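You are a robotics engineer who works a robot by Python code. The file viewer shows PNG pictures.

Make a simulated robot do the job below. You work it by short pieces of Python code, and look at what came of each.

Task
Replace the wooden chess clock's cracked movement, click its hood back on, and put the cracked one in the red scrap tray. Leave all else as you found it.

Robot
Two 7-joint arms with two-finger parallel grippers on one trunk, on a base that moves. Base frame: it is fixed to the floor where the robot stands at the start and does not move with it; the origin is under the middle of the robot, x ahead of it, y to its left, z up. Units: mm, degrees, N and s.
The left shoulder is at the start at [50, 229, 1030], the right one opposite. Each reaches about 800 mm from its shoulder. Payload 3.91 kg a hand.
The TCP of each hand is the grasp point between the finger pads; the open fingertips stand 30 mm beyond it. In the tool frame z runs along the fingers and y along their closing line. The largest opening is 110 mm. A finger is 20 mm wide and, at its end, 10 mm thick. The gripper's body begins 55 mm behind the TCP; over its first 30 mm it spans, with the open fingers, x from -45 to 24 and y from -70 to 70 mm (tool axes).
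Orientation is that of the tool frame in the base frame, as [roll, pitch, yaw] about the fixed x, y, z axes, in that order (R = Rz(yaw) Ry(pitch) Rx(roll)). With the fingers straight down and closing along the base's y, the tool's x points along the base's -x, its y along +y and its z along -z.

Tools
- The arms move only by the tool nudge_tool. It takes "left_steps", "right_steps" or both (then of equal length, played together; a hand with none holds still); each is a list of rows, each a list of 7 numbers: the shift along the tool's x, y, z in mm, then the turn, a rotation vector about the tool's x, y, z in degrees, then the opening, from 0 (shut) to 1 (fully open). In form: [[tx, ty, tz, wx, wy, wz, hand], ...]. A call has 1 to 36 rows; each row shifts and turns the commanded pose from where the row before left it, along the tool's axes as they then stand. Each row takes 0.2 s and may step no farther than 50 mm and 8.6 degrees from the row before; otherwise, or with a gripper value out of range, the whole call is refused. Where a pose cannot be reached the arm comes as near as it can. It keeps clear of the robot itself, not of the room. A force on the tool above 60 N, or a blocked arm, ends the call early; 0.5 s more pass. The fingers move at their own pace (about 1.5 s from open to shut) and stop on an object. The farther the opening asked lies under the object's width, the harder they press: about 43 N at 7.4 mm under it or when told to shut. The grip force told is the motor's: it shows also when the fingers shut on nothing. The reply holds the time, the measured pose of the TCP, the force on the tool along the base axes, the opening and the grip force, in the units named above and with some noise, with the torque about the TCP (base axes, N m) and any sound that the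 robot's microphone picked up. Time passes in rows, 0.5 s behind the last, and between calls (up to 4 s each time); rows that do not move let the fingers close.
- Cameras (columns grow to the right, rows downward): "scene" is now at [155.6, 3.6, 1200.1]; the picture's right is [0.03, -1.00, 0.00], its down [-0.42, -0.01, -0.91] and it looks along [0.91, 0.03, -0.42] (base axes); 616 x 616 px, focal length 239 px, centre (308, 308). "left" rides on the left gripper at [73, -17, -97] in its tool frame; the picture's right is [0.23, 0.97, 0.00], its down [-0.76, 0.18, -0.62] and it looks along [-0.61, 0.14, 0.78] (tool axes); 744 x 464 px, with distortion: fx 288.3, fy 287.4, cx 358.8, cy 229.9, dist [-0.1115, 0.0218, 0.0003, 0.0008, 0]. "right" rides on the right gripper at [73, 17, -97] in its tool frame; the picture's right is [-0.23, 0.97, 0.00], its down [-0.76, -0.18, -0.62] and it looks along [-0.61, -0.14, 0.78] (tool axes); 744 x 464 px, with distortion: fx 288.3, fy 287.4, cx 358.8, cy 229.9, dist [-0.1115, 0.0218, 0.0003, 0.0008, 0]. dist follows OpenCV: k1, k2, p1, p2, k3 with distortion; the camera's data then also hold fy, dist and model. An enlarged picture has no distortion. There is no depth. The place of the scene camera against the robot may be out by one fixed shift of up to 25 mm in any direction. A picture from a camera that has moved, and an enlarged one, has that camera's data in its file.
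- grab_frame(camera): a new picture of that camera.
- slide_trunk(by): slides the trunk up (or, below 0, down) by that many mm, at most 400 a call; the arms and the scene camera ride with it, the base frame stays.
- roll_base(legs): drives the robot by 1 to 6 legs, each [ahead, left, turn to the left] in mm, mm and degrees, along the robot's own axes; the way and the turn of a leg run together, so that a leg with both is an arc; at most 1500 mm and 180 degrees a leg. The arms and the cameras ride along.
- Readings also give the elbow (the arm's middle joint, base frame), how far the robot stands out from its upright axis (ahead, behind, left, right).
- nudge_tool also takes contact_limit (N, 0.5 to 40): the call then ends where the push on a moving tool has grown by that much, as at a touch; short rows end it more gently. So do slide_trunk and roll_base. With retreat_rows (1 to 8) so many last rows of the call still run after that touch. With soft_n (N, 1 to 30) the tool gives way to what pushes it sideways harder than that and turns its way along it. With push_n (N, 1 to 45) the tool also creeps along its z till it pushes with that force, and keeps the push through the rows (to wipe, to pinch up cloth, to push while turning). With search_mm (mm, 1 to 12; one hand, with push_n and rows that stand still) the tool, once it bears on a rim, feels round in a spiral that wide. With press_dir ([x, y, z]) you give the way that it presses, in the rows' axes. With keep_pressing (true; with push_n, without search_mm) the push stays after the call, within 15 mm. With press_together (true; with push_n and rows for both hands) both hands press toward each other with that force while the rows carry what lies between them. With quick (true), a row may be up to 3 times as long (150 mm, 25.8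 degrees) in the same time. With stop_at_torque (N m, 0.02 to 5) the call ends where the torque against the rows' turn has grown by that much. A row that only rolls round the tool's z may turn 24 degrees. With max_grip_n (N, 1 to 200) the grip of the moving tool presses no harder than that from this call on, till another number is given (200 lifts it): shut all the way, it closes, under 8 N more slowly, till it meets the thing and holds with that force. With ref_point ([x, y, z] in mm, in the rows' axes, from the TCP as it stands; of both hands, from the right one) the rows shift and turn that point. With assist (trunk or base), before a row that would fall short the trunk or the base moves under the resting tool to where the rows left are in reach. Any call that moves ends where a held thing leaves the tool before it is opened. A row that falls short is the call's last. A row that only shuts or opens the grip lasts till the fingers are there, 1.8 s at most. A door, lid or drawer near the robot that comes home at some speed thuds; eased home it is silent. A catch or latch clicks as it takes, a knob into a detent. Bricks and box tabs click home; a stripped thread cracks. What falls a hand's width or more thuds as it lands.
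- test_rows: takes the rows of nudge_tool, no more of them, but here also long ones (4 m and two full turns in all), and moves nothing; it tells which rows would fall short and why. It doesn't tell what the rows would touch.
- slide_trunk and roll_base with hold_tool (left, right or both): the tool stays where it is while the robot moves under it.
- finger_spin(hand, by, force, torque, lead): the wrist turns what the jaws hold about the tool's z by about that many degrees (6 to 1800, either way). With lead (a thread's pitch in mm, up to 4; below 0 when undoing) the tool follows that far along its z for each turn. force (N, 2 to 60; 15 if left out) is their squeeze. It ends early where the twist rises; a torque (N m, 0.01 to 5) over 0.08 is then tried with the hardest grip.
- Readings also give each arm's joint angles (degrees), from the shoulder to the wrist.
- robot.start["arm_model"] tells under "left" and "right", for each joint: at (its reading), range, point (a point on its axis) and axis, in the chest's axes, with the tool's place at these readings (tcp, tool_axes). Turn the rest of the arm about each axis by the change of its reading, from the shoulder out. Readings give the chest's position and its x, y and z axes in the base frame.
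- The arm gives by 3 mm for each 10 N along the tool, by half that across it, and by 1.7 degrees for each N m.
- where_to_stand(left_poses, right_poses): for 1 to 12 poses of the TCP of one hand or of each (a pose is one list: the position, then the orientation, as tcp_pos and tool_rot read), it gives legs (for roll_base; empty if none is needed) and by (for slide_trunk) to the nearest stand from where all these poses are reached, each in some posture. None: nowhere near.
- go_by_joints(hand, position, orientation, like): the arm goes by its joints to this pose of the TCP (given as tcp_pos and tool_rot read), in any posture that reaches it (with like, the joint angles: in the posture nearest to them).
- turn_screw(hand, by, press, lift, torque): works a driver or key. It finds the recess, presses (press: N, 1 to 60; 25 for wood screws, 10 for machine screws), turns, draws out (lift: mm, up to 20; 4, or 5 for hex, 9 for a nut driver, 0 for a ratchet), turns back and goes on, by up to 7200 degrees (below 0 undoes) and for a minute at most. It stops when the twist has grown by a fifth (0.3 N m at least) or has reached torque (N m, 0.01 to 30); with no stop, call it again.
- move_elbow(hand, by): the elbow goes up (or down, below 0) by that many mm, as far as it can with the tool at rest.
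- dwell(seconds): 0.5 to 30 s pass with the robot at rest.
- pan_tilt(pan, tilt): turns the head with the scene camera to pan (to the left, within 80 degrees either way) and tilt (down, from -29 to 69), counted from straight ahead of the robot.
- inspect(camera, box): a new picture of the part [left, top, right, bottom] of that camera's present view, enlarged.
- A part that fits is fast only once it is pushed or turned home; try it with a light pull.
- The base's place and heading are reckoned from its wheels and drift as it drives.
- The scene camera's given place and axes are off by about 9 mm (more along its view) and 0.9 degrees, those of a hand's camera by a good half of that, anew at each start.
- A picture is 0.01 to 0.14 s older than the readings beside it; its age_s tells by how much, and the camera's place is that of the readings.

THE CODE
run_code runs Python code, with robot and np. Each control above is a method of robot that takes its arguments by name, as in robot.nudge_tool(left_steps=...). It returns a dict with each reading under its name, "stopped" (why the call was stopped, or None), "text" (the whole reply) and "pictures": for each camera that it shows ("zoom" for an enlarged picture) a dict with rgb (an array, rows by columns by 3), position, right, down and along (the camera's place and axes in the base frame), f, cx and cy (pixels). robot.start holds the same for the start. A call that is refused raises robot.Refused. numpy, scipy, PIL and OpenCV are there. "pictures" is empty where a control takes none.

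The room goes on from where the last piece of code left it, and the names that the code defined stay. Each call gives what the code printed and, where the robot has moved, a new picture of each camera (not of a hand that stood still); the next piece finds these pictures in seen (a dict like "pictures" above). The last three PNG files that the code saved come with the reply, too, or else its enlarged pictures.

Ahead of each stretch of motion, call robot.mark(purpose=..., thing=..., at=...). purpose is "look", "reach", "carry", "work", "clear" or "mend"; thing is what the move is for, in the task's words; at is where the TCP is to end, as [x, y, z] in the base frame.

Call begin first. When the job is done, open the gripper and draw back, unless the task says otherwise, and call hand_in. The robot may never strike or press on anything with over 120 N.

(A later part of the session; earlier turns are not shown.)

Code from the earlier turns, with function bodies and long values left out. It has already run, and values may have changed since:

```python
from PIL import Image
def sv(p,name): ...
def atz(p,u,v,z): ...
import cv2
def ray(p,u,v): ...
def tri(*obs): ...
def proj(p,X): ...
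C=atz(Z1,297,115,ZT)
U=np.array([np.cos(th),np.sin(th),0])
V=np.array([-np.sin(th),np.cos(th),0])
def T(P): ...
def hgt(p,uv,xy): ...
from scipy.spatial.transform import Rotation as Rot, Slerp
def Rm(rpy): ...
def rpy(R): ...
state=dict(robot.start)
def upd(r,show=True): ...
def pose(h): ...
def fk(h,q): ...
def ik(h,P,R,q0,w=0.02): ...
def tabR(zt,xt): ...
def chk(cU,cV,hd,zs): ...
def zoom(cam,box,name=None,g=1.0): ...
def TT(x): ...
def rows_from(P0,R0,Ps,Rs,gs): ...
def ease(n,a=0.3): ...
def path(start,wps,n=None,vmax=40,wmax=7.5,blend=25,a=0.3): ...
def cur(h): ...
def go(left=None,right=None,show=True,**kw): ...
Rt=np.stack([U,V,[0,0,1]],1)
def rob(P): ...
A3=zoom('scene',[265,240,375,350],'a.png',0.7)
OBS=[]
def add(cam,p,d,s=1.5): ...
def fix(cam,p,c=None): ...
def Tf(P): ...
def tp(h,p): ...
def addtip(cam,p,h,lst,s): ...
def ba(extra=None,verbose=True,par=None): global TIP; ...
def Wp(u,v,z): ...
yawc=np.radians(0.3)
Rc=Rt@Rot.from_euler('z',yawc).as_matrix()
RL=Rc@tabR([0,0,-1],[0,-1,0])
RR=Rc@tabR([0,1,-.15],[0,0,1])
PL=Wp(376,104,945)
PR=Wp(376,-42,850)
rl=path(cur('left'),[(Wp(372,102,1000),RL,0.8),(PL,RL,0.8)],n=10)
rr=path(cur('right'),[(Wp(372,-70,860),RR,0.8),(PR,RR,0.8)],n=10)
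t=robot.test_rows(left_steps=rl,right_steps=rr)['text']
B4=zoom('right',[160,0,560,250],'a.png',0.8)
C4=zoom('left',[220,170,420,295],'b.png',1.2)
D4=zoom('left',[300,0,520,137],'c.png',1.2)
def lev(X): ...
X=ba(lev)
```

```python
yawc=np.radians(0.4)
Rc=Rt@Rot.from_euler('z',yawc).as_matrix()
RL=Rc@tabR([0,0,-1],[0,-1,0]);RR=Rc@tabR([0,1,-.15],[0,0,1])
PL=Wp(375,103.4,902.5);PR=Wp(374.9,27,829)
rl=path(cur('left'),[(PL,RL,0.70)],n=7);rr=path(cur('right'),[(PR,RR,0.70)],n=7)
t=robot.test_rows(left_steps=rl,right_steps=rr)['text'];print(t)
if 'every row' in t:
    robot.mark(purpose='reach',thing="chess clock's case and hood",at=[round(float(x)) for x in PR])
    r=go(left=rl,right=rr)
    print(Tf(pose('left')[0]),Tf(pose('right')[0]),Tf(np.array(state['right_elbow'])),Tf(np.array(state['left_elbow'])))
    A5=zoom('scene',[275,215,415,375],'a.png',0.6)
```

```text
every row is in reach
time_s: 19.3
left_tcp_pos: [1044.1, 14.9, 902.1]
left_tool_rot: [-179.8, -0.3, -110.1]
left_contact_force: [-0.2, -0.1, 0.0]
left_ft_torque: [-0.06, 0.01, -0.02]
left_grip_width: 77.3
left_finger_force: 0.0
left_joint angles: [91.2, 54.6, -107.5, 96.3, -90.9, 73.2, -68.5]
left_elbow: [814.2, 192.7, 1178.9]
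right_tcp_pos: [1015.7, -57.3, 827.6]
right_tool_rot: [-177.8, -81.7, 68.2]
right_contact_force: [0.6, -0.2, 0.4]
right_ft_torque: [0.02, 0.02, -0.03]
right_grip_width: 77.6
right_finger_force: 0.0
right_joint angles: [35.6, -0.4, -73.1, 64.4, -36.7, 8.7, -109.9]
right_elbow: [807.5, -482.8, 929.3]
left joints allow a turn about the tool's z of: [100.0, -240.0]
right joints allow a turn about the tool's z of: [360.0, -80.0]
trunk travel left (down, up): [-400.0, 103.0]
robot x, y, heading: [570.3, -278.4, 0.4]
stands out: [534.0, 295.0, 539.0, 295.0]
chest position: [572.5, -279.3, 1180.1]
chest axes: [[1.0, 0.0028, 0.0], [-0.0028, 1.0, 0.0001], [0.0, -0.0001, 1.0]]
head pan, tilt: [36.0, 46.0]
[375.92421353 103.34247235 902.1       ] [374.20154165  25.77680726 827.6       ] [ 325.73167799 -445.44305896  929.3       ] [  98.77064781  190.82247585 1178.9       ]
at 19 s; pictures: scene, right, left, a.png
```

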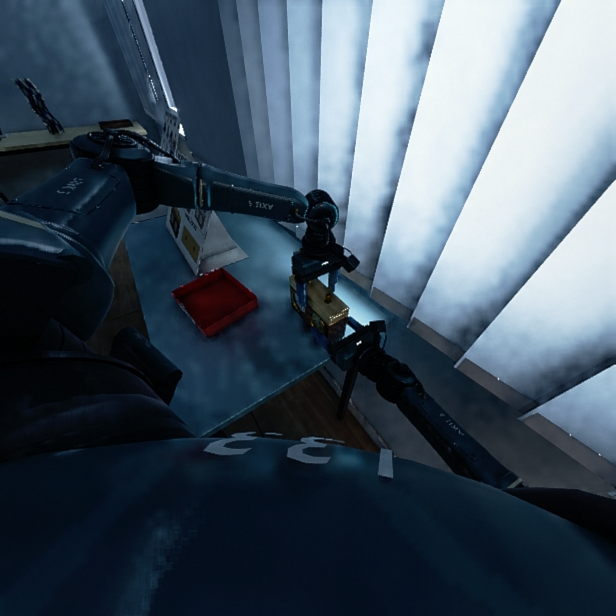

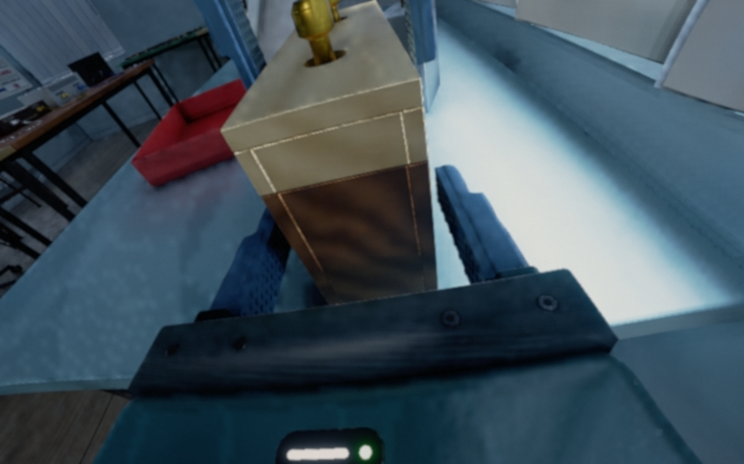

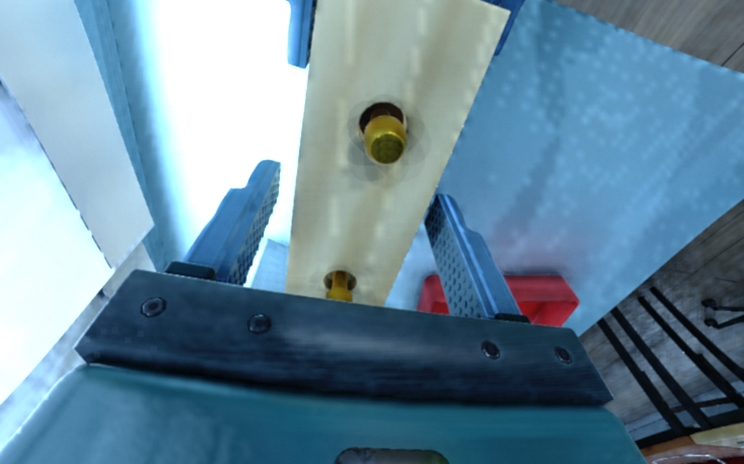

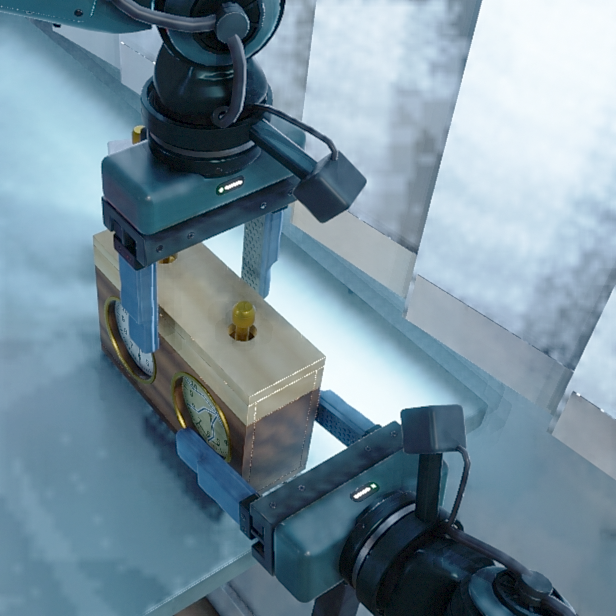

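```python
S5=seen['scene'];L5=seen['left'];R5=seen['right']
add('right',R5,dict(hFR=(221,129),hBR=(421,77),sFR=(261,195),sBR=(427,161)),1.0)
add('left',L5,dict(hFR=(511,11),kR=(387,149)),1.0)
X=ba(lev)
for n in('hFR','hBR','hFL','hBL','kR','kL','sFR','sBR','cFR'): print(n,Tf(X[n]).round(1))
robot.mark(purpose='work',thing="chess clock's case (hold it)",at=[round(float(x)) for x in pose('right')[0]])
r=go(right=[[0,0,0,0,0,0,0.0]],max_grip_n=40)
print(Tf(pose('right')[0]))
```

```text
scene {'cBR': (0.6, -2.6)}
right {'kR': (0.7, -2.3)}
left {'hFR': (-3.7, 1.7)}
right {'kL': (1.5, 2.4), 'cBR': (-0.1, 2.3), 'sBR': (-1.7, 2.1)}
left {'hFL': (-2.3, -2.7)}
left {'kR': (-3.7, -1.1)}
right {}
left {'hFR': (3.5, -1.2)}
tip left -1 -1 [-0.8 -4.5]
tip right 1 -1 [-4.5 -0.2]
tip right -1 -1 [-1.1  6.1]
tip right -1 1 [-0.4 -6.5]
tip scene 1 1 [ 2.  -2.6]
tip scene -1 1 [-1.4  4.3]
{'scene': array([ 4.59, 19.15,  5.66, -0.46, -0.38, -0.21]), 'left': array([ 0.98, -3.8 ,  1.57, -0.27, -0.04,  0.33]), 'right': array([-1.83, -3.64, -5.1 ,  0.42, -0.37, -0.2 ])} [10.03  0.43 29.33]
hFR [347.   15.8 893. ]
hBR [404.1  16.7 893.1]
hFL [345.6 190.9 893.1]
hBL [403.1 191.8 893.1]
kR [375.6  60.5 914. ]
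kL [374.6 146.4 914.2]
sFR [346.9  16.  867.8]
sBR [403.5  16.  867.4]
cFR [347.2  15.9 784. ]
time_s: 20.5
left_tcp_pos: [1044.3, 15.1, 902.0]
left_tool_rot: [-179.8, -0.3, -110.1]
left_contact_force: [0.5, 0.4, 0.1]
left_mean force: [0.11, 0.12, 0.09]
left_ft_torque: [-0.02, 0.01, 0.0]
left_grip_width: 77.3
left_finger_force: 0.0
left_joint angles: [91.2, 54.6, -107.5, 96.3, -90.9, 73.2, -68.5]
left_elbow: [814.2, 192.7, 1178.9]
right_tcp_pos: [1017.4, -57.5, 828.7]
right_tool_rot: [-178.9, -81.7, 68.7]
right_contact_force: [2.9, 2.2, -0.7]
right_mean force: [2.06, -0.28, 0.48]
right_ft_torque: [-0.41, 0.26, -0.1]
right_grip_width: 57.8
right_finger_force: 42.3
right_joint angles: [35.3, -0.3, -72.9, 64.7, -36.9, 8.1, -110.1]
right_elbow: [806.2, -485.5, 930.5]
right joints allow a turn about the tool's z of: [360.0, -80.0]
trunk travel left (down, up): [-400.0, 103.0]
robot x, y, heading: [570.3, -278.4, 0.4]
stands out: [534.0, 295.0, 539.0, 295.0]
chest position: [572.7, -279.2, 1180.1]
chest axes: [[1.0, 0.0028, -0.0002], [-0.0028, 1.0, -0.0001], [0.0002, 0.0001, 1.0]]
head pan, tilt: [36.0, 46.0]
[375.86603943  26.17611559 828.7       ]
at 21 s; pictures: scene, right
```

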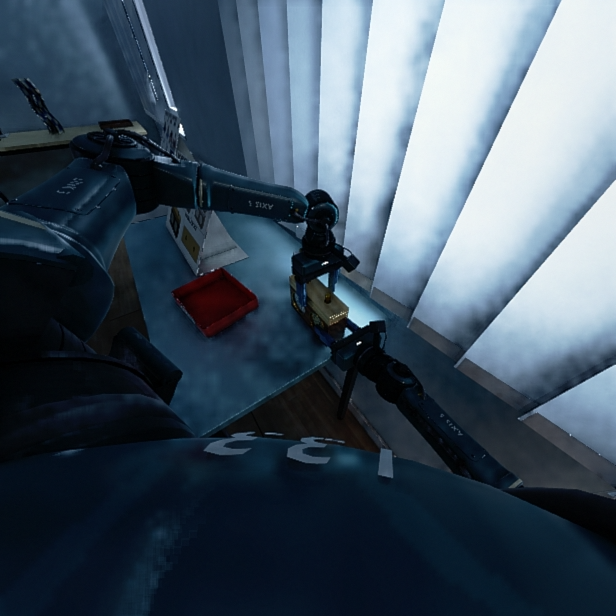

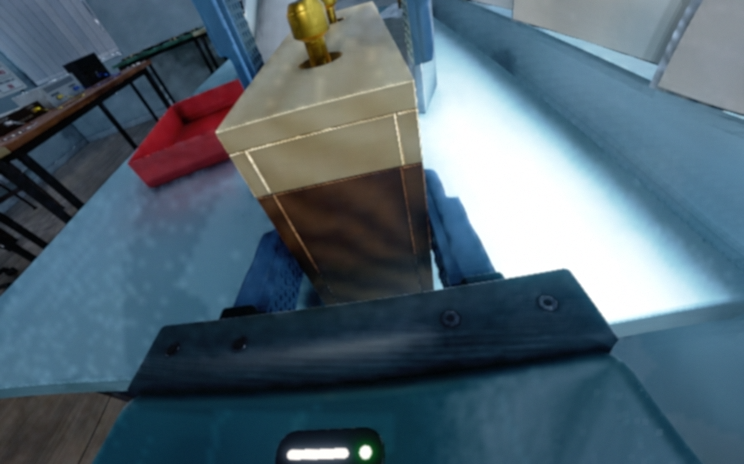

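```python
L6=robot.grab_frame(camera='left')['pictures']['left']
def flow(a,b,pts,win=31):
    g=lambda p:cv2.cvtColor(p['rgb'],cv2.COLOR_RGB2GRAY)
    q,st,_=cv2.calcOpticalFlowPyrLK(g(a),g(b),np.array(pts,np.float32).reshape(-1,1,2),None,winSize=(win,win),maxLevel=2)
    return q.reshape(-1,2)
pts=[(386,140),(340,282),(511,11)]
print(flow(L5,L6,pts)-pts)
Image.fromarray(L6['rgb']).save('a.png')
A6=zoom('scene',[280,255,380,355],'b.png',0.6)
```

```text
[[ 3.74966431 -0.46322632]
 [ 0.69238281 -0.62884521]
 [ 4.45800781 -0.58151245]]
at 21 s; pictures: a.png, b.png
```

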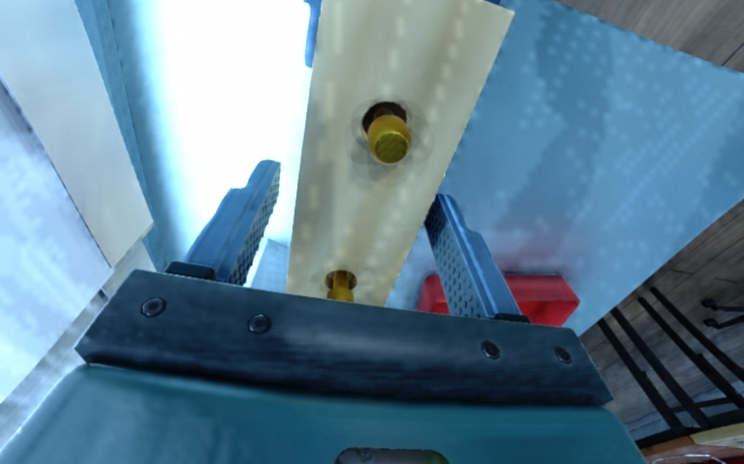

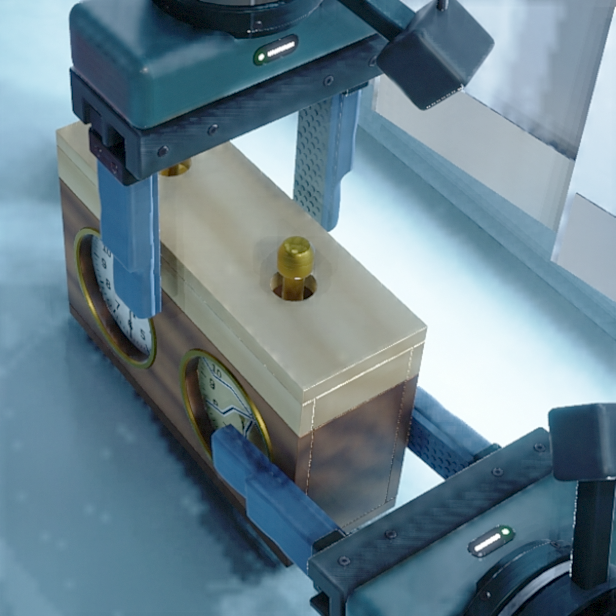

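```python
robot.mark(purpose='reach',thing="hood",at=[round(float(x)) for x in pose('left')[0]])
r=go(left=[[0,1.3,0,0,0,0,0.62],[0,0,0,0,0,0,0.0]],max_grip_n=40,show=False)
def rep(h):
    P,R=pose(h); 
    F=np.array(state.get(h+'_contact_force'));Tq=np.array(state[h+'_ft_torque'])
    print(h,'tcp',Tf(P).round(1),'rpy',state[h+'_tool_rot'],'F',(Rt.T@F).round(1),'T',(Rt.T@Tq).round(2),'w',state[h+'_grip_width'],'gf',state[h+'_finger_force'])
def both(r):
    rep('left');rep('right');print('stopped',r['stopped'],'|',[l for l in r['text'].split('\n') if not any(l.startswith(k) for k in('left_','right_','trunk','robot x','stands','chest','head','time','left joints','right joints'))])
both(r)
HOOD_HOME=pose('left')
if 50<state['left_grip_width']<60:
    robot.mark(purpose='work',thing="hood (pull it off)",at=[round(float(x)) for x in pose('left')[0]+[0,0,12]])
    r=go(left=[[0,0,-2,0,0,0,0.0]]*6,contact_limit=25,show=False); both(r)
```

```text
left tcp [375.2 103.9 901.5] rpy [-179.8, -0.3, -110.1] F [-0.2 -1.5 -0.1] T [ 0.25 -0.07  0.02] w 57.6 gf 43.1
right tcp [375.7  26.2 828.6] rpy [-179.1, -81.8, 69.1] F [2.4 2.1 0.7] T [-0.53  0.14 -0.11] w 57.7 gf 43.2
stopped None | []
left tcp [374.8 103.  913.7] rpy [-179.8, -0.3, -110.1] F [ 0.2  0.2 -0.9] T [-0.01  0.02  0.03] w 57.6 gf 42.5
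right tcp [375.8  25.8 828.6] rpy [-179.5, -81.6, 69.5] F [2.6 1.2 0.8] T [-0.12 -0.01 -0.21] w 57.7 gf 42.3
stopped None | ['heard: pop']
at 23 s; pictures: scene, left
```

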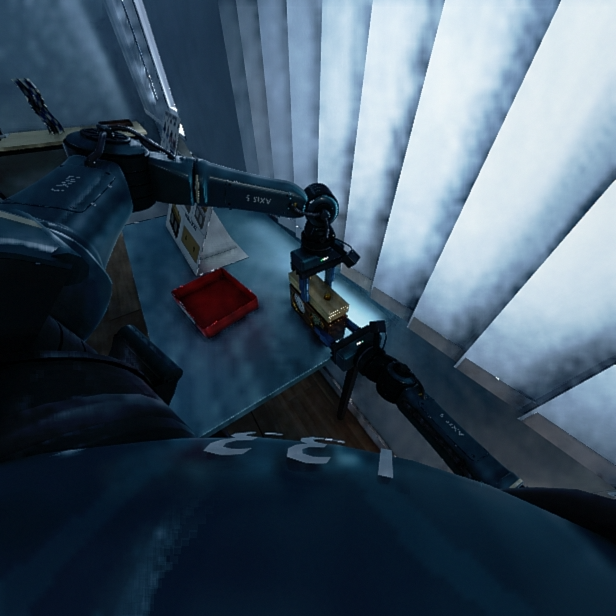

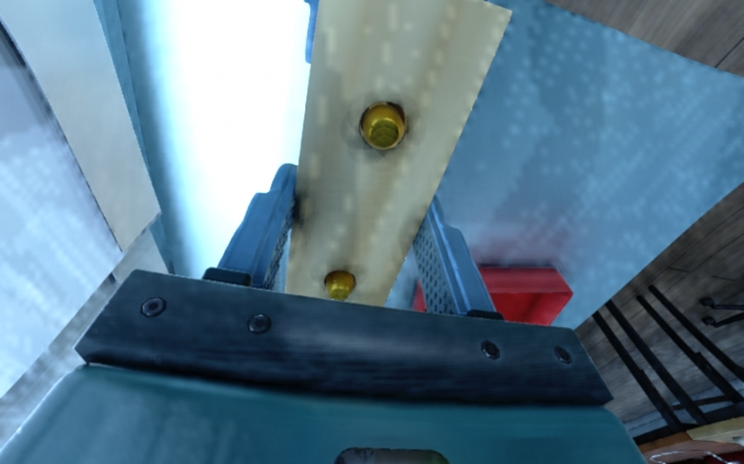

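```python
T6=zoom('scene',[160,250,275,350],'a.png',0.7)
T7=zoom('right',[110,50,280,200],'b.png',0.8)
R7=robot.grab_frame(camera='right')['pictures']['right'];Image.fromarray(R7['rgb']).save('c.png')
```

```text
at 23 s; pictures: a.png, b.png, c.png
```

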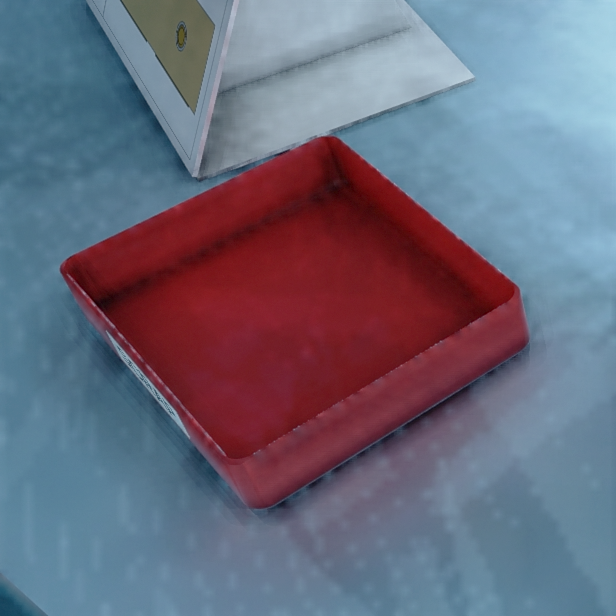

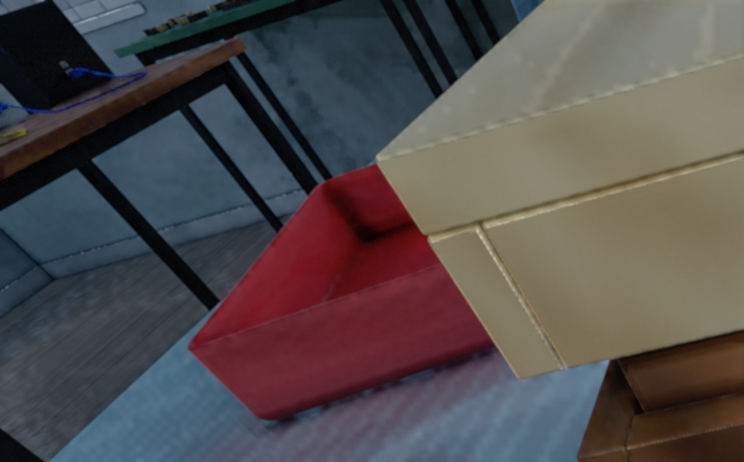

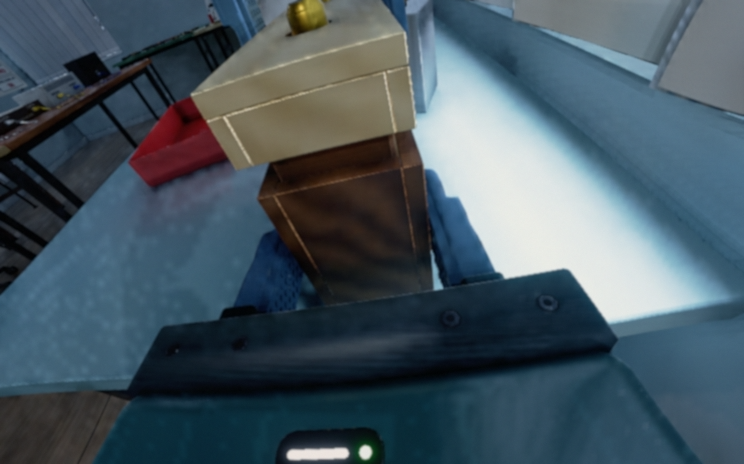

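```python
sT=fix('scene',T6)
print('tray FR top',TT(tri((sT,230,461),(fix('right',T7),188,347))))
for n,uv in dict(FR=(231,463),BR=(524,291),BL=(331,132),FL=(56,266)).items(): print(n,Tf(atz(sT,*uv,818)).round())
print('card',Tf(atz(sT,198,181,783)).round(),Tf(atz(sT,474,77,783)).round())
P0,R0_=pose('left')
PARK=Wp(225,92,824)
rl=path(cur('left'),[(P0+[0,0,62],R0_,0),(Wp(310,97,975),R0_,0),(Wp(228,92,910),R0_,0),(PARK,R0_,0)],vmax=32,blend=18)
print(len(rl),np.array(rl)[:6,:3])
t=robot.test_rows(left_steps=rl)['text'];print(t)
if 'every row' in t:
    robot.mark(purpose='carry',thing="hood",at=[round(float(x)) for x in PARK-[0,0,7]])
    r=go(left=rl,show=False);both(r)
```

```text
tray FR top (array([103., 215., 816.]), [0.4, 0.4])
FR [103. 212. 818.]
BR [268. 243. 818.]
BL [229. 435. 818.]
FL [ 64. 401. 818.]
card [151. 483. 783.] [341. 492. 783.]
16 [[ 7.0000e-03 -5.0000e-03 -1.3130e+00]
 [ 3.6000e-02 -2.4000e-02 -6.8280e+00]
 [ 7.9000e-02 -5.3000e-02 -1.5060e+01]
 [ 1.3100e-01  4.1000e-02 -2.2850e+01]
 [ 1.2030e+00  1.2260e+01 -1.5189e+01]
 [ 2.5190e+00  2.7588e+01 -4.4700e-01]]
every row is in reach
left tcp [224.9  92.7 824.5] rpy [179.9, 0.0, -110.1] F [-0.3  0.8 -1.1] T [0.01 0.03 0.02] w 57.6 gf 42.8
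right tcp [375.7  25.6 828.6] rpy [179.9, -82.0, 70.1] F [3.1 1.1 0.4] T [-0.5   0.03  0.04] w 57.7 gf 42.6
stopped None | []
at 27 s; pictures: scene, left
```

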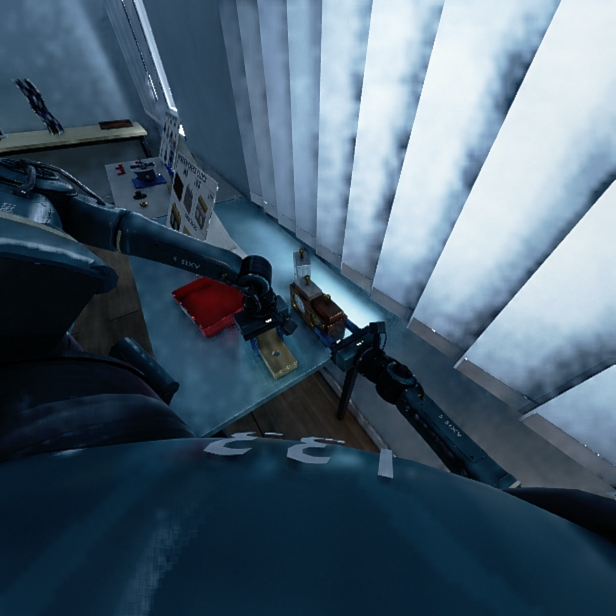

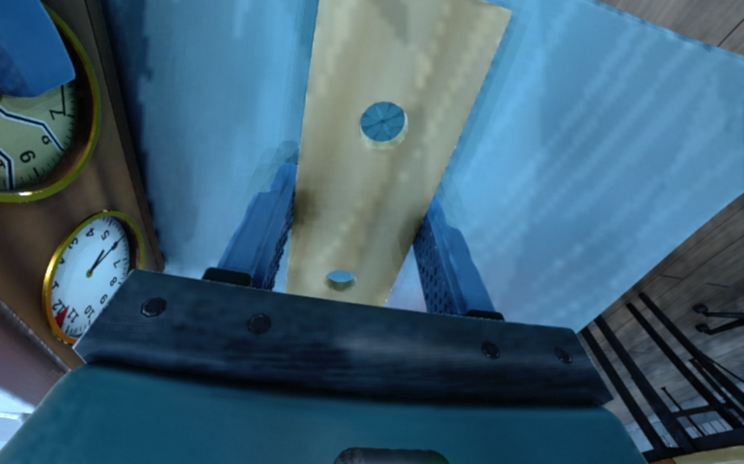

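```python
L7=seen['left']
r=go(left=[[0,0,3,0,0,0,0],[0,0,2.5,0,0,0,0]]+[[0,0,1.5,0,0,0,0]]*7,contact_limit=3,show=False);both(r)
A8=zoom('scene',[280,245,365,345],'a.png',0.7)
R8=robot.grab_frame(camera='right')['pictures']['right']
B8=zoom('right',[200,0,530,205],'b.png',0.8)
```

```text
left tcp [224.7  92.1 813.9] rpy [179.9, -0.2, -110.3] F [-1.1 -0.1  1.6] T [-0.19 -0.04 -0.03] w 57.6 gf 43.0
right tcp [374.2  25.8 828.7] rpy [180.0, -82.1, 69.6] F [ 1.7 -1.7  0.8] T [-0.47  0.09  0.19] w 57.7 gf 42.8
stopped stopped in row 8 (left hand): the force on the tool changed by as much as was asked; the commanded pose now lies on the row's line, as far along as the tool got | ["stopped in row 8 (left hand): the force on the tool changed by as much as was asked; the commanded pose now lies on the row's line, as far along as the tool got"]
at 29 s; pictures: scene, left, a.png, b.png
```

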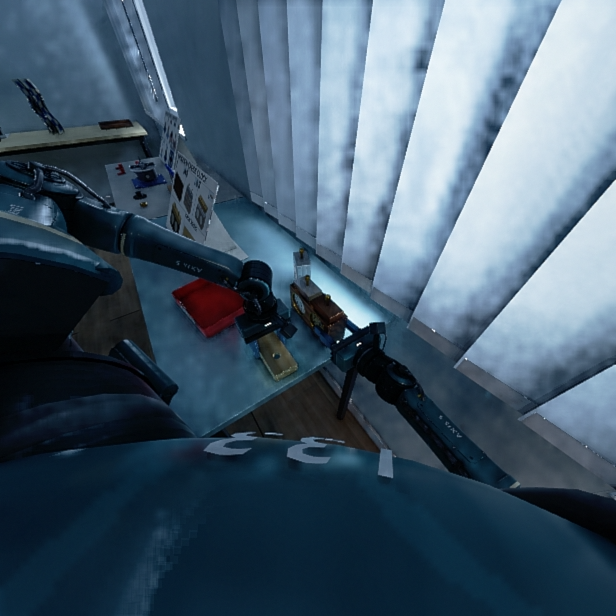

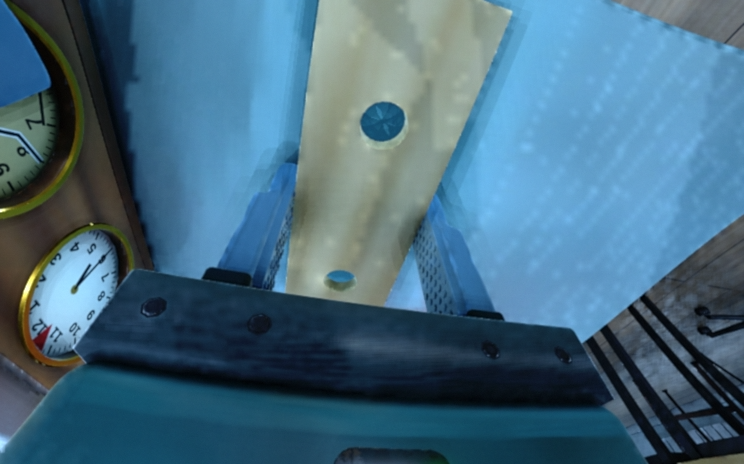

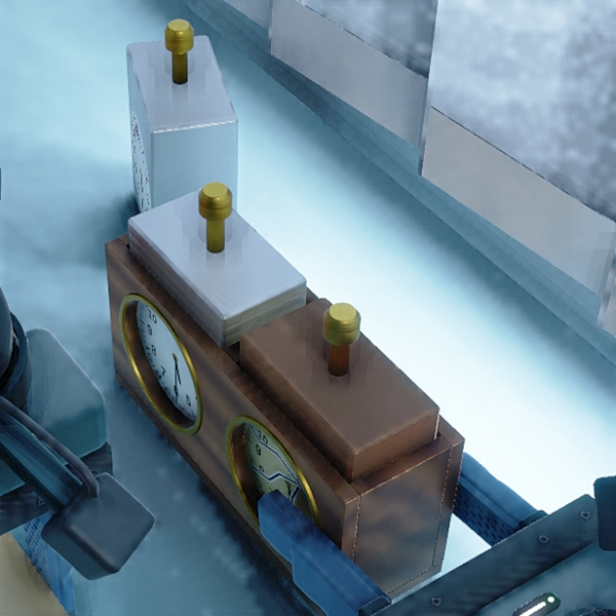

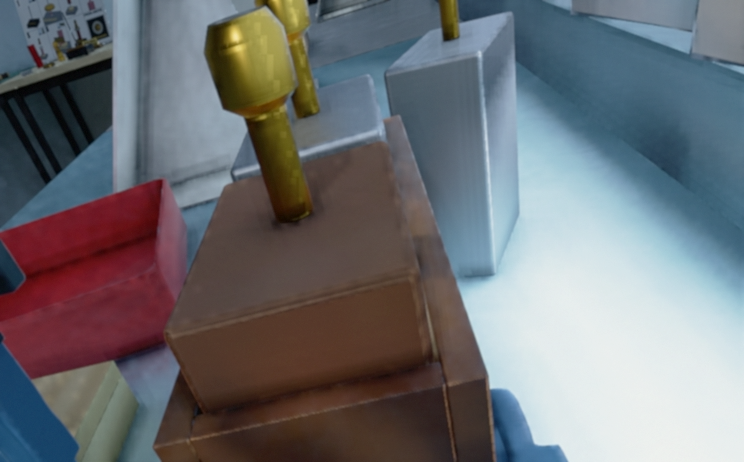

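```python
HOOD_PARK=pose('left')
add('scene',A8,dict(oFR=(353,448),oBR=(440,409),oFL=(241,336),oBL=(323,298),rFR=(345,503),rBR=(465,440),nFR=(225,319),nBR=(306,281),ok=(342,311),pFR=(150,129),pBR=(238,120),pBL=(209,36),pFL=(127,44),kS=(179,26)),1.5)
add('right',B8,dict(oFR=(164,334),oBR=(418,271),oBL=(388,141),oFL=(226,185),rFR=(154,446),rBR=(487,375),nFR=(231,171),nBR=(385,125),ok=(233,21),pFR=(385,70),pBR=(481,52),pBL=(513,11),pBRb=(495,275)),2.5)
def lev2(X):
    z=[X[n][2] for n in('oFR','oBR','oFL','oBL','nFR','nBR')]
    return lev(X)+[(a-np.mean(z))/.3 for a in z]+[(X['pBRb'][2]-780.7)/1.]
X=ba(lev2)
for n in X: print(n,Tf(X[n]).round(1))
```

```text
scene {'cBR': (0.5, -2.6)}
right {'kR': (0.7, -2.2)}
left {'hFR': (-3.8, 1.6)}
right {'kL': (1.6, 2.3), 'cBR': (-0.2, 2.2)}
left {'hFL': (-2.2, -2.9)}
left {'hFR': (-2.2, 1.5), 'kR': (-3.6, -1.3)}
right {}
left {'hFR': (3.3, -1.2)}
scene {'oFR': (-0.5, 4.0)}
right {'oFR': (1.2, -2.9), 'oBL': (-2.2, 0.2), 'nBR': (-1.5, 2.6), 'pFR': (-3.0, 1.1), 'pBR': (-2.6, -1.2)}
tip right 1 -1 [-4.4 -0.1]
tip right -1 -1 [-0.9  6.3]
tip right -1 1 [ 0.1 -6.5]
tip scene 1 1 [ 2.  -2.8]
tip scene -1 1 [-1.4  4.2]
{'scene': array([ 4.2 , 19.42,  6.29, -0.44, -0.34, -0.23]), 'left': array([ 1.2 , -4.05,  1.61, -0.33, -0.15,  0.38]), 'right': array([-1.98, -3.77, -4.87,  0.42, -0.33, -0.18])} [10.03  0.43 29.51]
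b0 [481.2  24.  873.9]
b1 [487.1 150.9 869.7]
b2 [484.2 266.9 870.8]
cBR [403.9  16.7 783.5]
cFR [347.3  15.9 784.1]
hBL [403.3 191.7 893. ]
hBR [404.   16.6 893.1]
hFL [345.8 190.9 893.1]
hFR [347.1  15.8 893. ]
kL [374.6 146.4 914.2]
kR [375.6  60.4 913.9]
kS [432.8 267.6 904.3]
nBR [395.1 109.7 881.9]
nFR [354.  108.6 881.9]
oBL [394.9  97.4 881.8]
oBR [395.1  23.3 881.9]
oFL [354.1  97.1 881.9]
oFR [354.3  23.9 881.9]
ok [373.8  60.5 913. ]
pBL [465.9 293.9 872.8]
pBR [438.7 226.7 872.6]
pBRb [439.1 227.  780.9]
pFL [427.7 310.1 872.9]
pFR [400.5 242.5 872.7]
rBR [402.9  15.2 866.9]
rFR [346.1  15.9 866.2]
sBR [403.4  15.9 867.5]
sFR [346.9  16.  867.8]
at 29 s; pictures: none, as the robot has not moved
```

```python
P0,R0_=pose('left')
RL=Rt@tabR([0,0,-1],[0,-1,0])
PO=Wp(374.6,60.4,900)
robot.mark(purpose='reach',thing="cracked movement",at=[round(float(x)) for x in PO])
g0=0.68
rl=[[0,0,0,0,0,0,g0]]+path((P0,R0_,g0),[(P0+[0,0,70],R0_,g0),(Wp(285,72,966),RL,0.6),(Wp(374.6,60.4,966),RL,0.57),(PO,RL,0.57)],vmax=32,blend=20)
t=robot.test_rows(left_steps=rl)['text'];print(t,len(rl))
if 'every row' in t:
    r=go(left=rl,show=False);both(r)
    A9=zoom('scene',[250,235,385,385],'a.png',0.6)
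```

```text
every row is in reach 17
left tcp [374.1  62.2 900.7] rpy [-179.6, 0.2, -110.1] F [0.5 0.4 1.6] T [ 0.01 -0.02  0.02] w 62.8 gf 0.0
right tcp [374.8  25.5 828.7] rpy [179.7, -82.2, 69.9] F [ 1.2 -1.7  1.1] T [-0.49  0.13  0.2 ] w 57.7 gf 42.3
stopped None | []
at 33 s; pictures: scene, left, a.png
```

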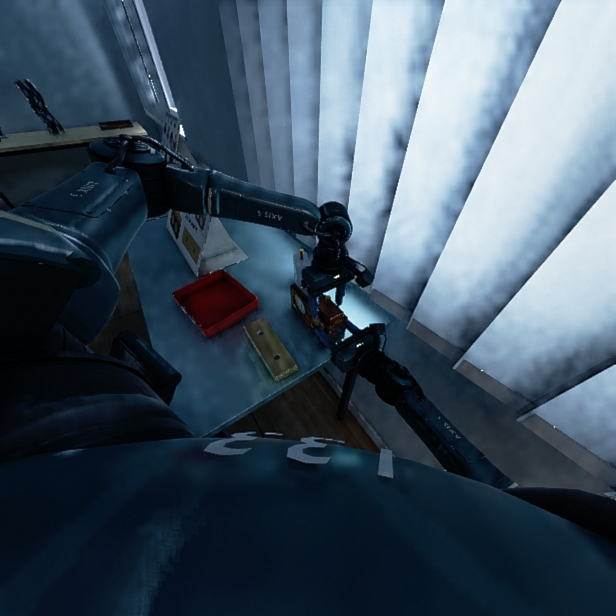

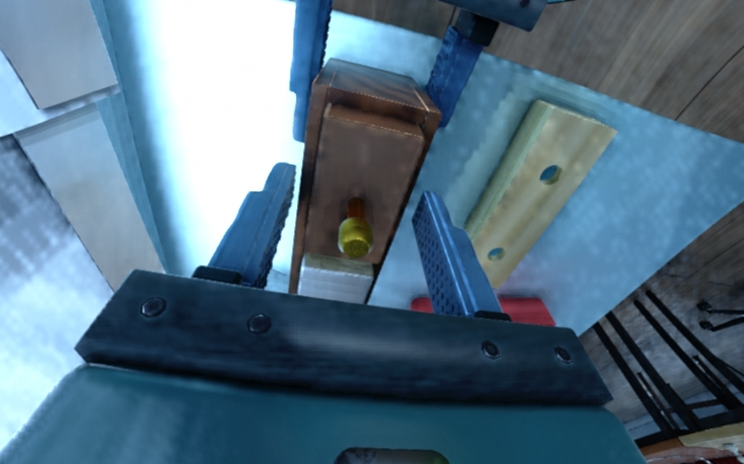

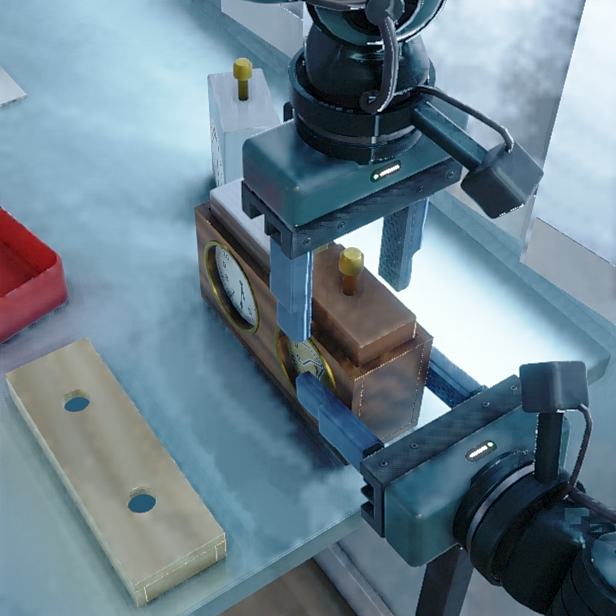

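```python
L9=seen['left']
C9=zoom('left',[220,50,500,300],'a.png',0.8)
robot.mark(purpose='reach',thing="cracked movement",at=[round(float(x)) for x in PO])
r=go(left=[[0.8,-0.3,0.6,0,0,0,0.47],[0,0,0,0,0,0,0.0]],max_grip_n=35,show=False);both(r)
OLD_HOME=pose('left')
if 36<state['left_grip_width']<45:
    robot.mark(purpose='work',thing="cracked movement (pull it out)",at=[round(float(x)) for x in pose('left')[0]+[0,0,14]])
    r=go(left=[[0,0,-2,0,0,0,0.0]]*3+[[0,0,-4,0,0,0,0.0]]*2,contact_limit=25,show=False); both(r)
```

```text
left tcp [373.7  61.1 900.3] rpy [-179.6, 0.1, -110.2] F [ 1.3 -0.6  1.1] T [ 0.03 -0.06 -0.04] w 42.5 gf 33.4
right tcp [374.7  25.4 828.7] rpy [179.6, -82.1, 70.0] F [ 2.3 -0.7  0.2] T [-0.47  0.06  0.22] w 57.7 gf 43.0
stopped None | []
left tcp [375.5  59.7 912.8] rpy [-179.7, 0.2, -110.2] F [ 0.  -0.3 -0.7] T [ 0.02  0.02 -0.02] w 42.5 gf 32.4
right tcp [374.7  25.5 828.7] rpy [-179.7, -82.1, 69.5] F [ 0.7 -0.6 -0.1] T [ 0.19 -0.11 -0.13] w 57.7 gf 43.0
stopped None | []
at 35 s; pictures: scene, left, a.png
```

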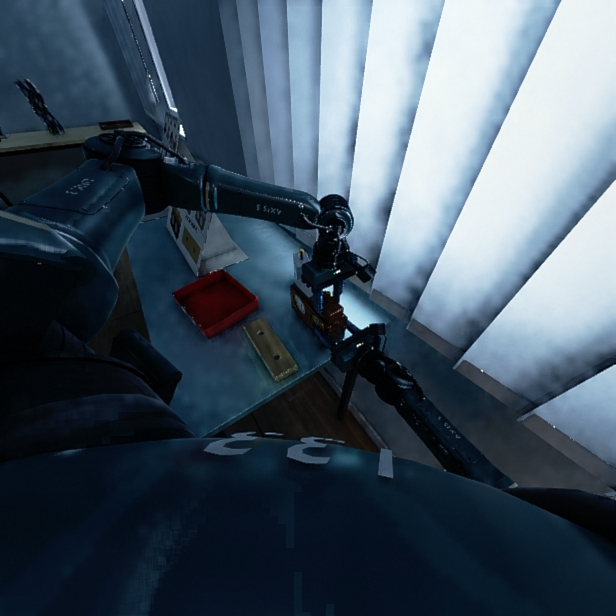

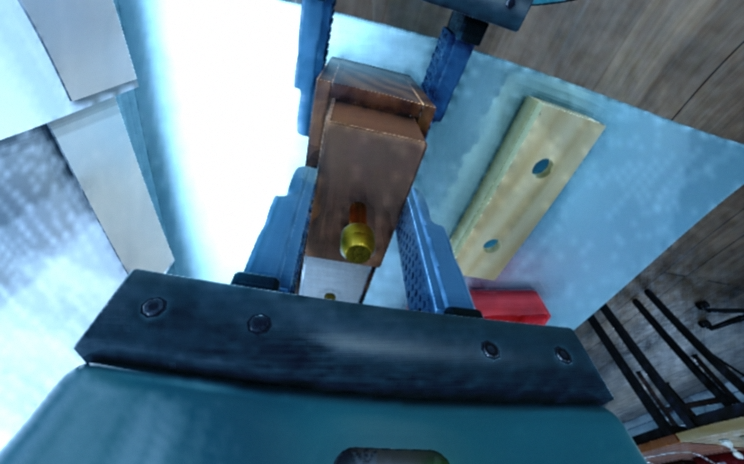

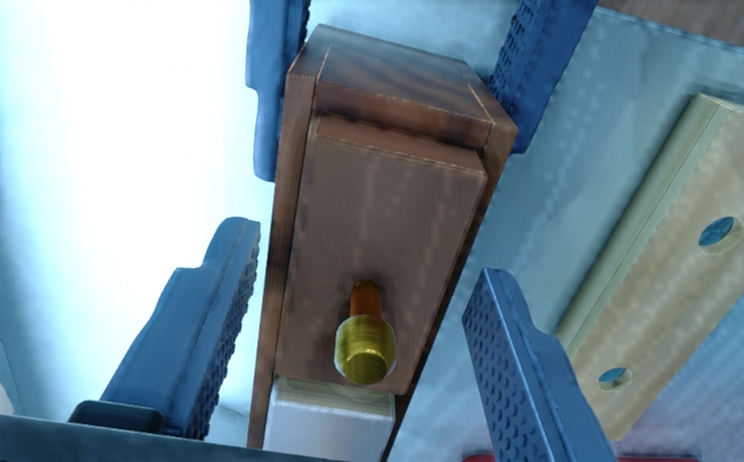

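```python
def Rz(a): return Rot.from_euler('z',a,degrees=True).as_matrix()
P0,R0_=pose('left')
PT=Wp(172,312,903)
rl=path(cur('left'),[(P0+[-0.8,0.9,102],R0_,0),(Wp(295,105,1012),Rz(15)@RL,0),(Wp(178,300,985),Rz(62)@RL,0),(PT,Rz(68)@RL,0)],vmax=34,blend=18)
t=robot.test_rows(left_steps=rl)['text'];print(t,len(rl));print(np.cumsum(np.array(rl)[:8,:3],0).round(1))
if 'every row' in t:
    robot.mark(purpose='carry',thing="cracked movement",at=[round(float(x)) for x in PT-[0,0,10]])
    r=go(left=rl,show=False);both(r)
    r=go(left=[[0,0,3,0,0,0,0],[0,0,2.5,0,0,0,0]]+[[0,0,1.5,0,0,0,0]]*7,contact_limit=3.5,show=False);both(r)
    print(state['left_joint angles'])
    A10=zoom('scene',[150,230,290,360],'a.png',0.6)
```

```text
every row is in reach 23
[[-0.000e+00  0.000e+00 -8.000e-01]
 [-0.000e+00  0.000e+00 -5.000e+00]
 [-1.000e-01  1.000e-01 -1.450e+01]
 [-3.000e-01  2.000e-01 -3.050e+01]
 [-5.000e-01  3.000e-01 -5.300e+01]
 [-7.000e-01  4.000e-01 -8.070e+01]
 [-6.100e+00  9.800e+00 -1.005e+02]
 [-2.180e+01  3.560e+01 -1.009e+02]]
left tcp [169.4 310.6 904.5] rpy [-180.0, 0.4, -42.1] F [ 1.1 -1.  -2.5] T [-0.    0.01  0.03] w 42.5 gf 32.8
right tcp [374.6  25.7 828.8] rpy [-180.0, -82.2, 69.5] F [ 0.8  0.4 -0.2] T [ 0.22 -0.01 -0.11] w 57.7 gf 42.6
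stopped None | []
left tcp [170.  311.  893.1] rpy [-180.0, 0.4, -42.1] F [-0.2 -0.3 -1.5] T [-0.    0.01  0.01] w 42.5 gf 33.4
right tcp [374.4  25.8 828.8] rpy [-180.0, -82.3, 69.5] F [1.2 2.2 0.3] T [ 0.12  0.05 -0.09] w 57.7 gf 42.0
stopped stopped in row 8 (left hand): the force on the tool changed by as much as was asked; the commanded pose now lies on the row's line, as far along as the tool got | ["stopped in row 8 (left hand): the force on the tool changed by as much as was asked; the commanded pose now lies on the row's line, as far along as the tool got"]
[88.0, 90.4, -105.6, 90.4, -90.4, 72.6, -42.1]
at 42 s; pictures: scene, left, a.png
```

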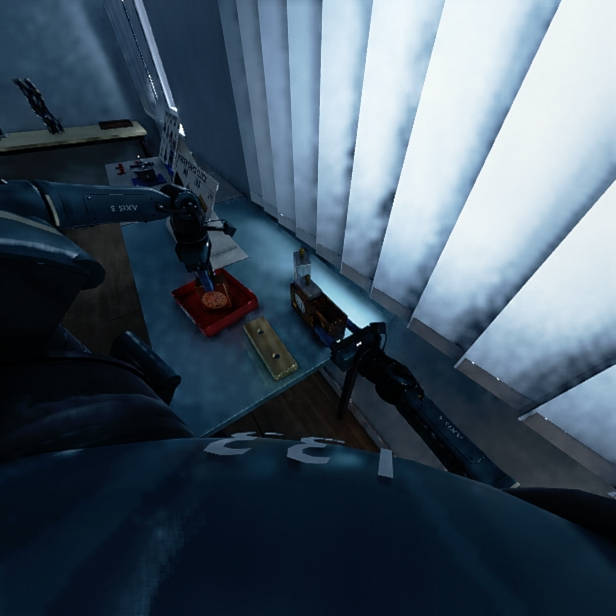

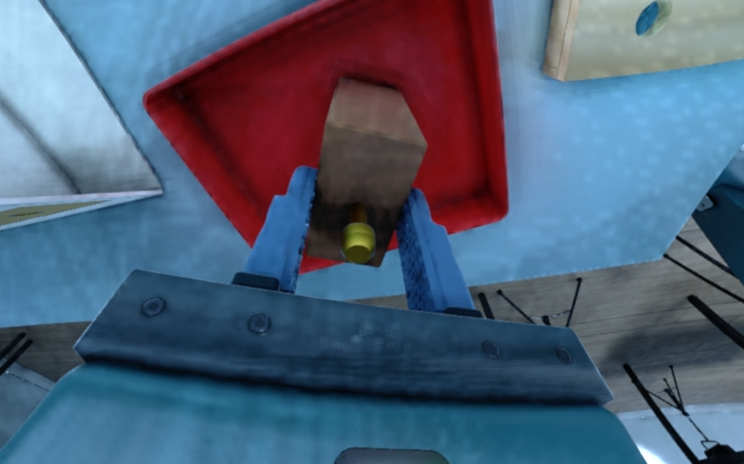

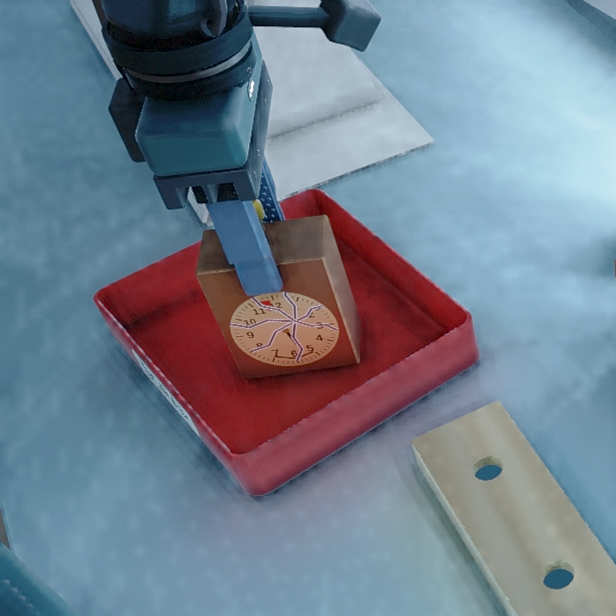

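```python
def tilted(yaw,tilt=35):
    a=np.radians(yaw);n=np.array([np.cos(a),np.sin(a),0]);s,c=np.sin(np.radians(tilt)),np.cos(np.radians(tilt));Zv=np.array([0,0,1.])
    return Rt@tabR(s*n-c*Zv,c*n+s*Zv)
RS=tilted(-22)
KS=Wp(432.9,267.8,897)
PS=KS-15.6*RS[:,2]; Ppre=PS-45*RS[:,2]
P0,R0_=pose('left');g0=0.55
robot.mark(purpose='reach',thing="new movement",at=[round(float(x)) for x in PS])
rl=[[0,0,0,0,0,0,g0]]+path((P0,R0_,g0),[(P0+[0,0,82],R0_,g0),(Ppre-35*RS[:,2],RS,0.36),(Ppre,RS,0.36)],vmax=34,blend=20)
t=robot.test_rows(left_steps=rl)['text'];print(t,len(rl));print(np.cumsum(np.array(rl)[:8,:3],0).round(1))
if 'every row' in t:
    r=go(left=rl,show=False);both(r);print(state['left_joint angles'])
    A11=zoom('scene',[260,190,385,365],'a.png',0.6)
```

```text
every row is in reach 16
[[  0.    0.    0. ]
 [ -0.    0.   -1.6]
 [ -0.1   0.  -10. ]
 [ -0.2   0.  -28.3]
 [ -0.4   0.  -55.3]
 [  6.9  -2.1 -78.8]
 [ 34.1  -9.8 -81.7]
 [ 64.2 -18.4 -78.8]]
left tcp [400.9 282.2 947.3] rpy [179.8, -35.1, -41.9] F [-0.7 -0.6  1.3] T [ 0.02 -0.05 -0.03] w 40.1 gf 0.1
right tcp [374.5  25.8 828.7] rpy [-179.9, -82.4, 69.6] F [ 0.9  0.3 -0.2] T [ 0.15 -0.01 -0.05] w 57.7 gf 42.1
stopped None | []
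[81.8, 68.0, -93.3, 68.7, -61.0, 54.5, -53.0]
at 46 s; pictures: scene, left, a.png
```

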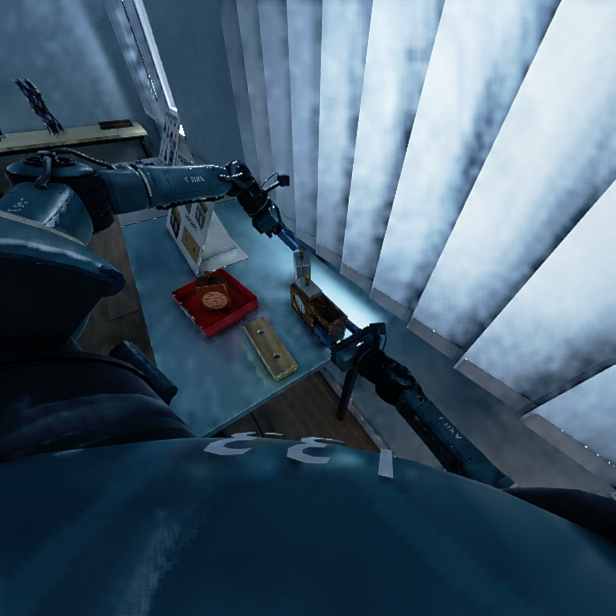

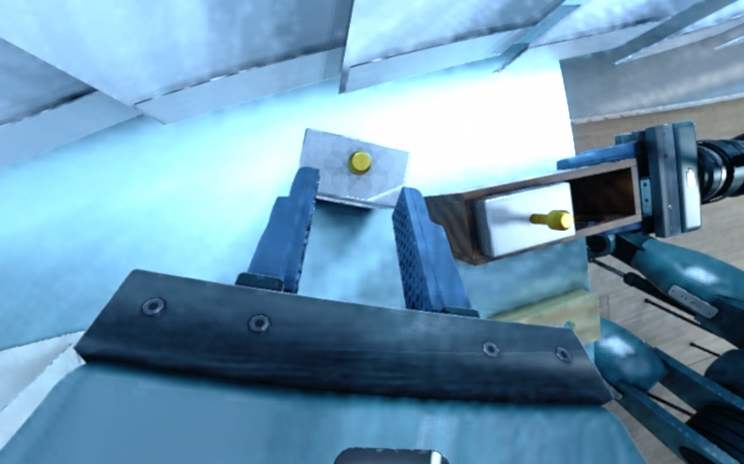

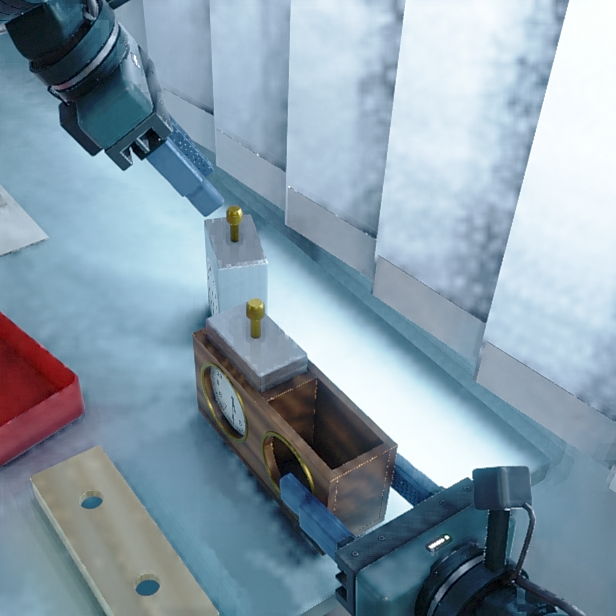

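```python
L11=seen['left']
C11=zoom('left',[280,110,440,230],'a.png',1.3)
D11=zoom('left',[480,140,680,264],'b.png',0.7)
B11=zoom('right',[200,0,530,230],'c.png',0.7)
A11b=zoom('scene',[285,280,360,355])
```

```text
at 46 s; pictures: a.png, b.png, c.png
```

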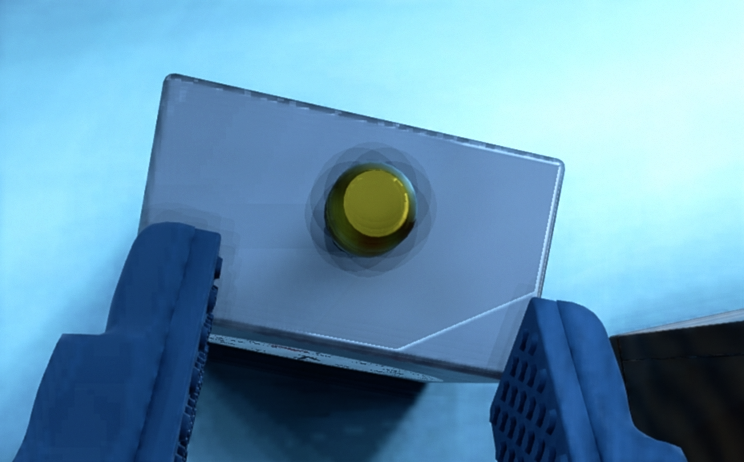

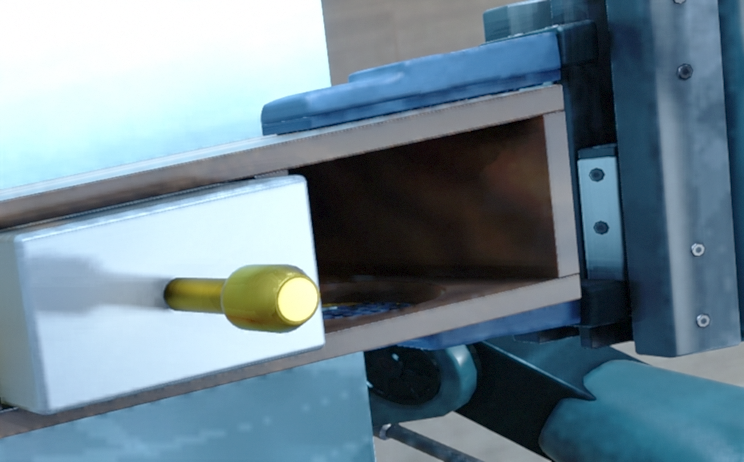

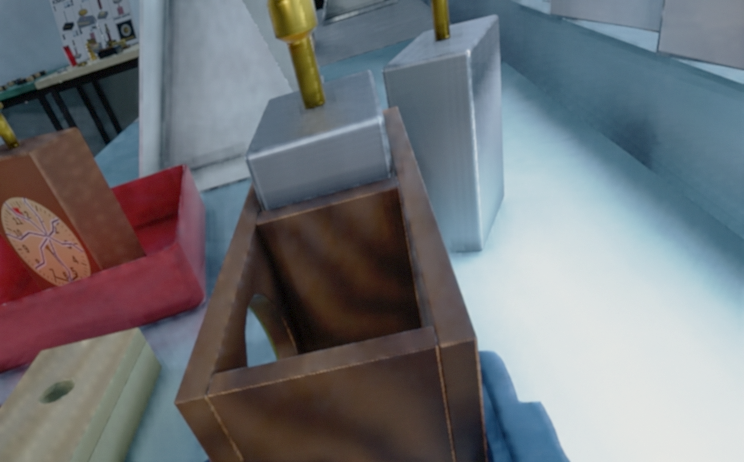

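```python
Image.fromarray(np.clip((A11b['rgb']/255.)**0.6*255,0,255).astype(np.uint8)).save('a.png')
E11=zoom('scene',[283,240,323,290],'b.png',0.9)
```

```text
at 46 s; pictures: a.png, b.png
```

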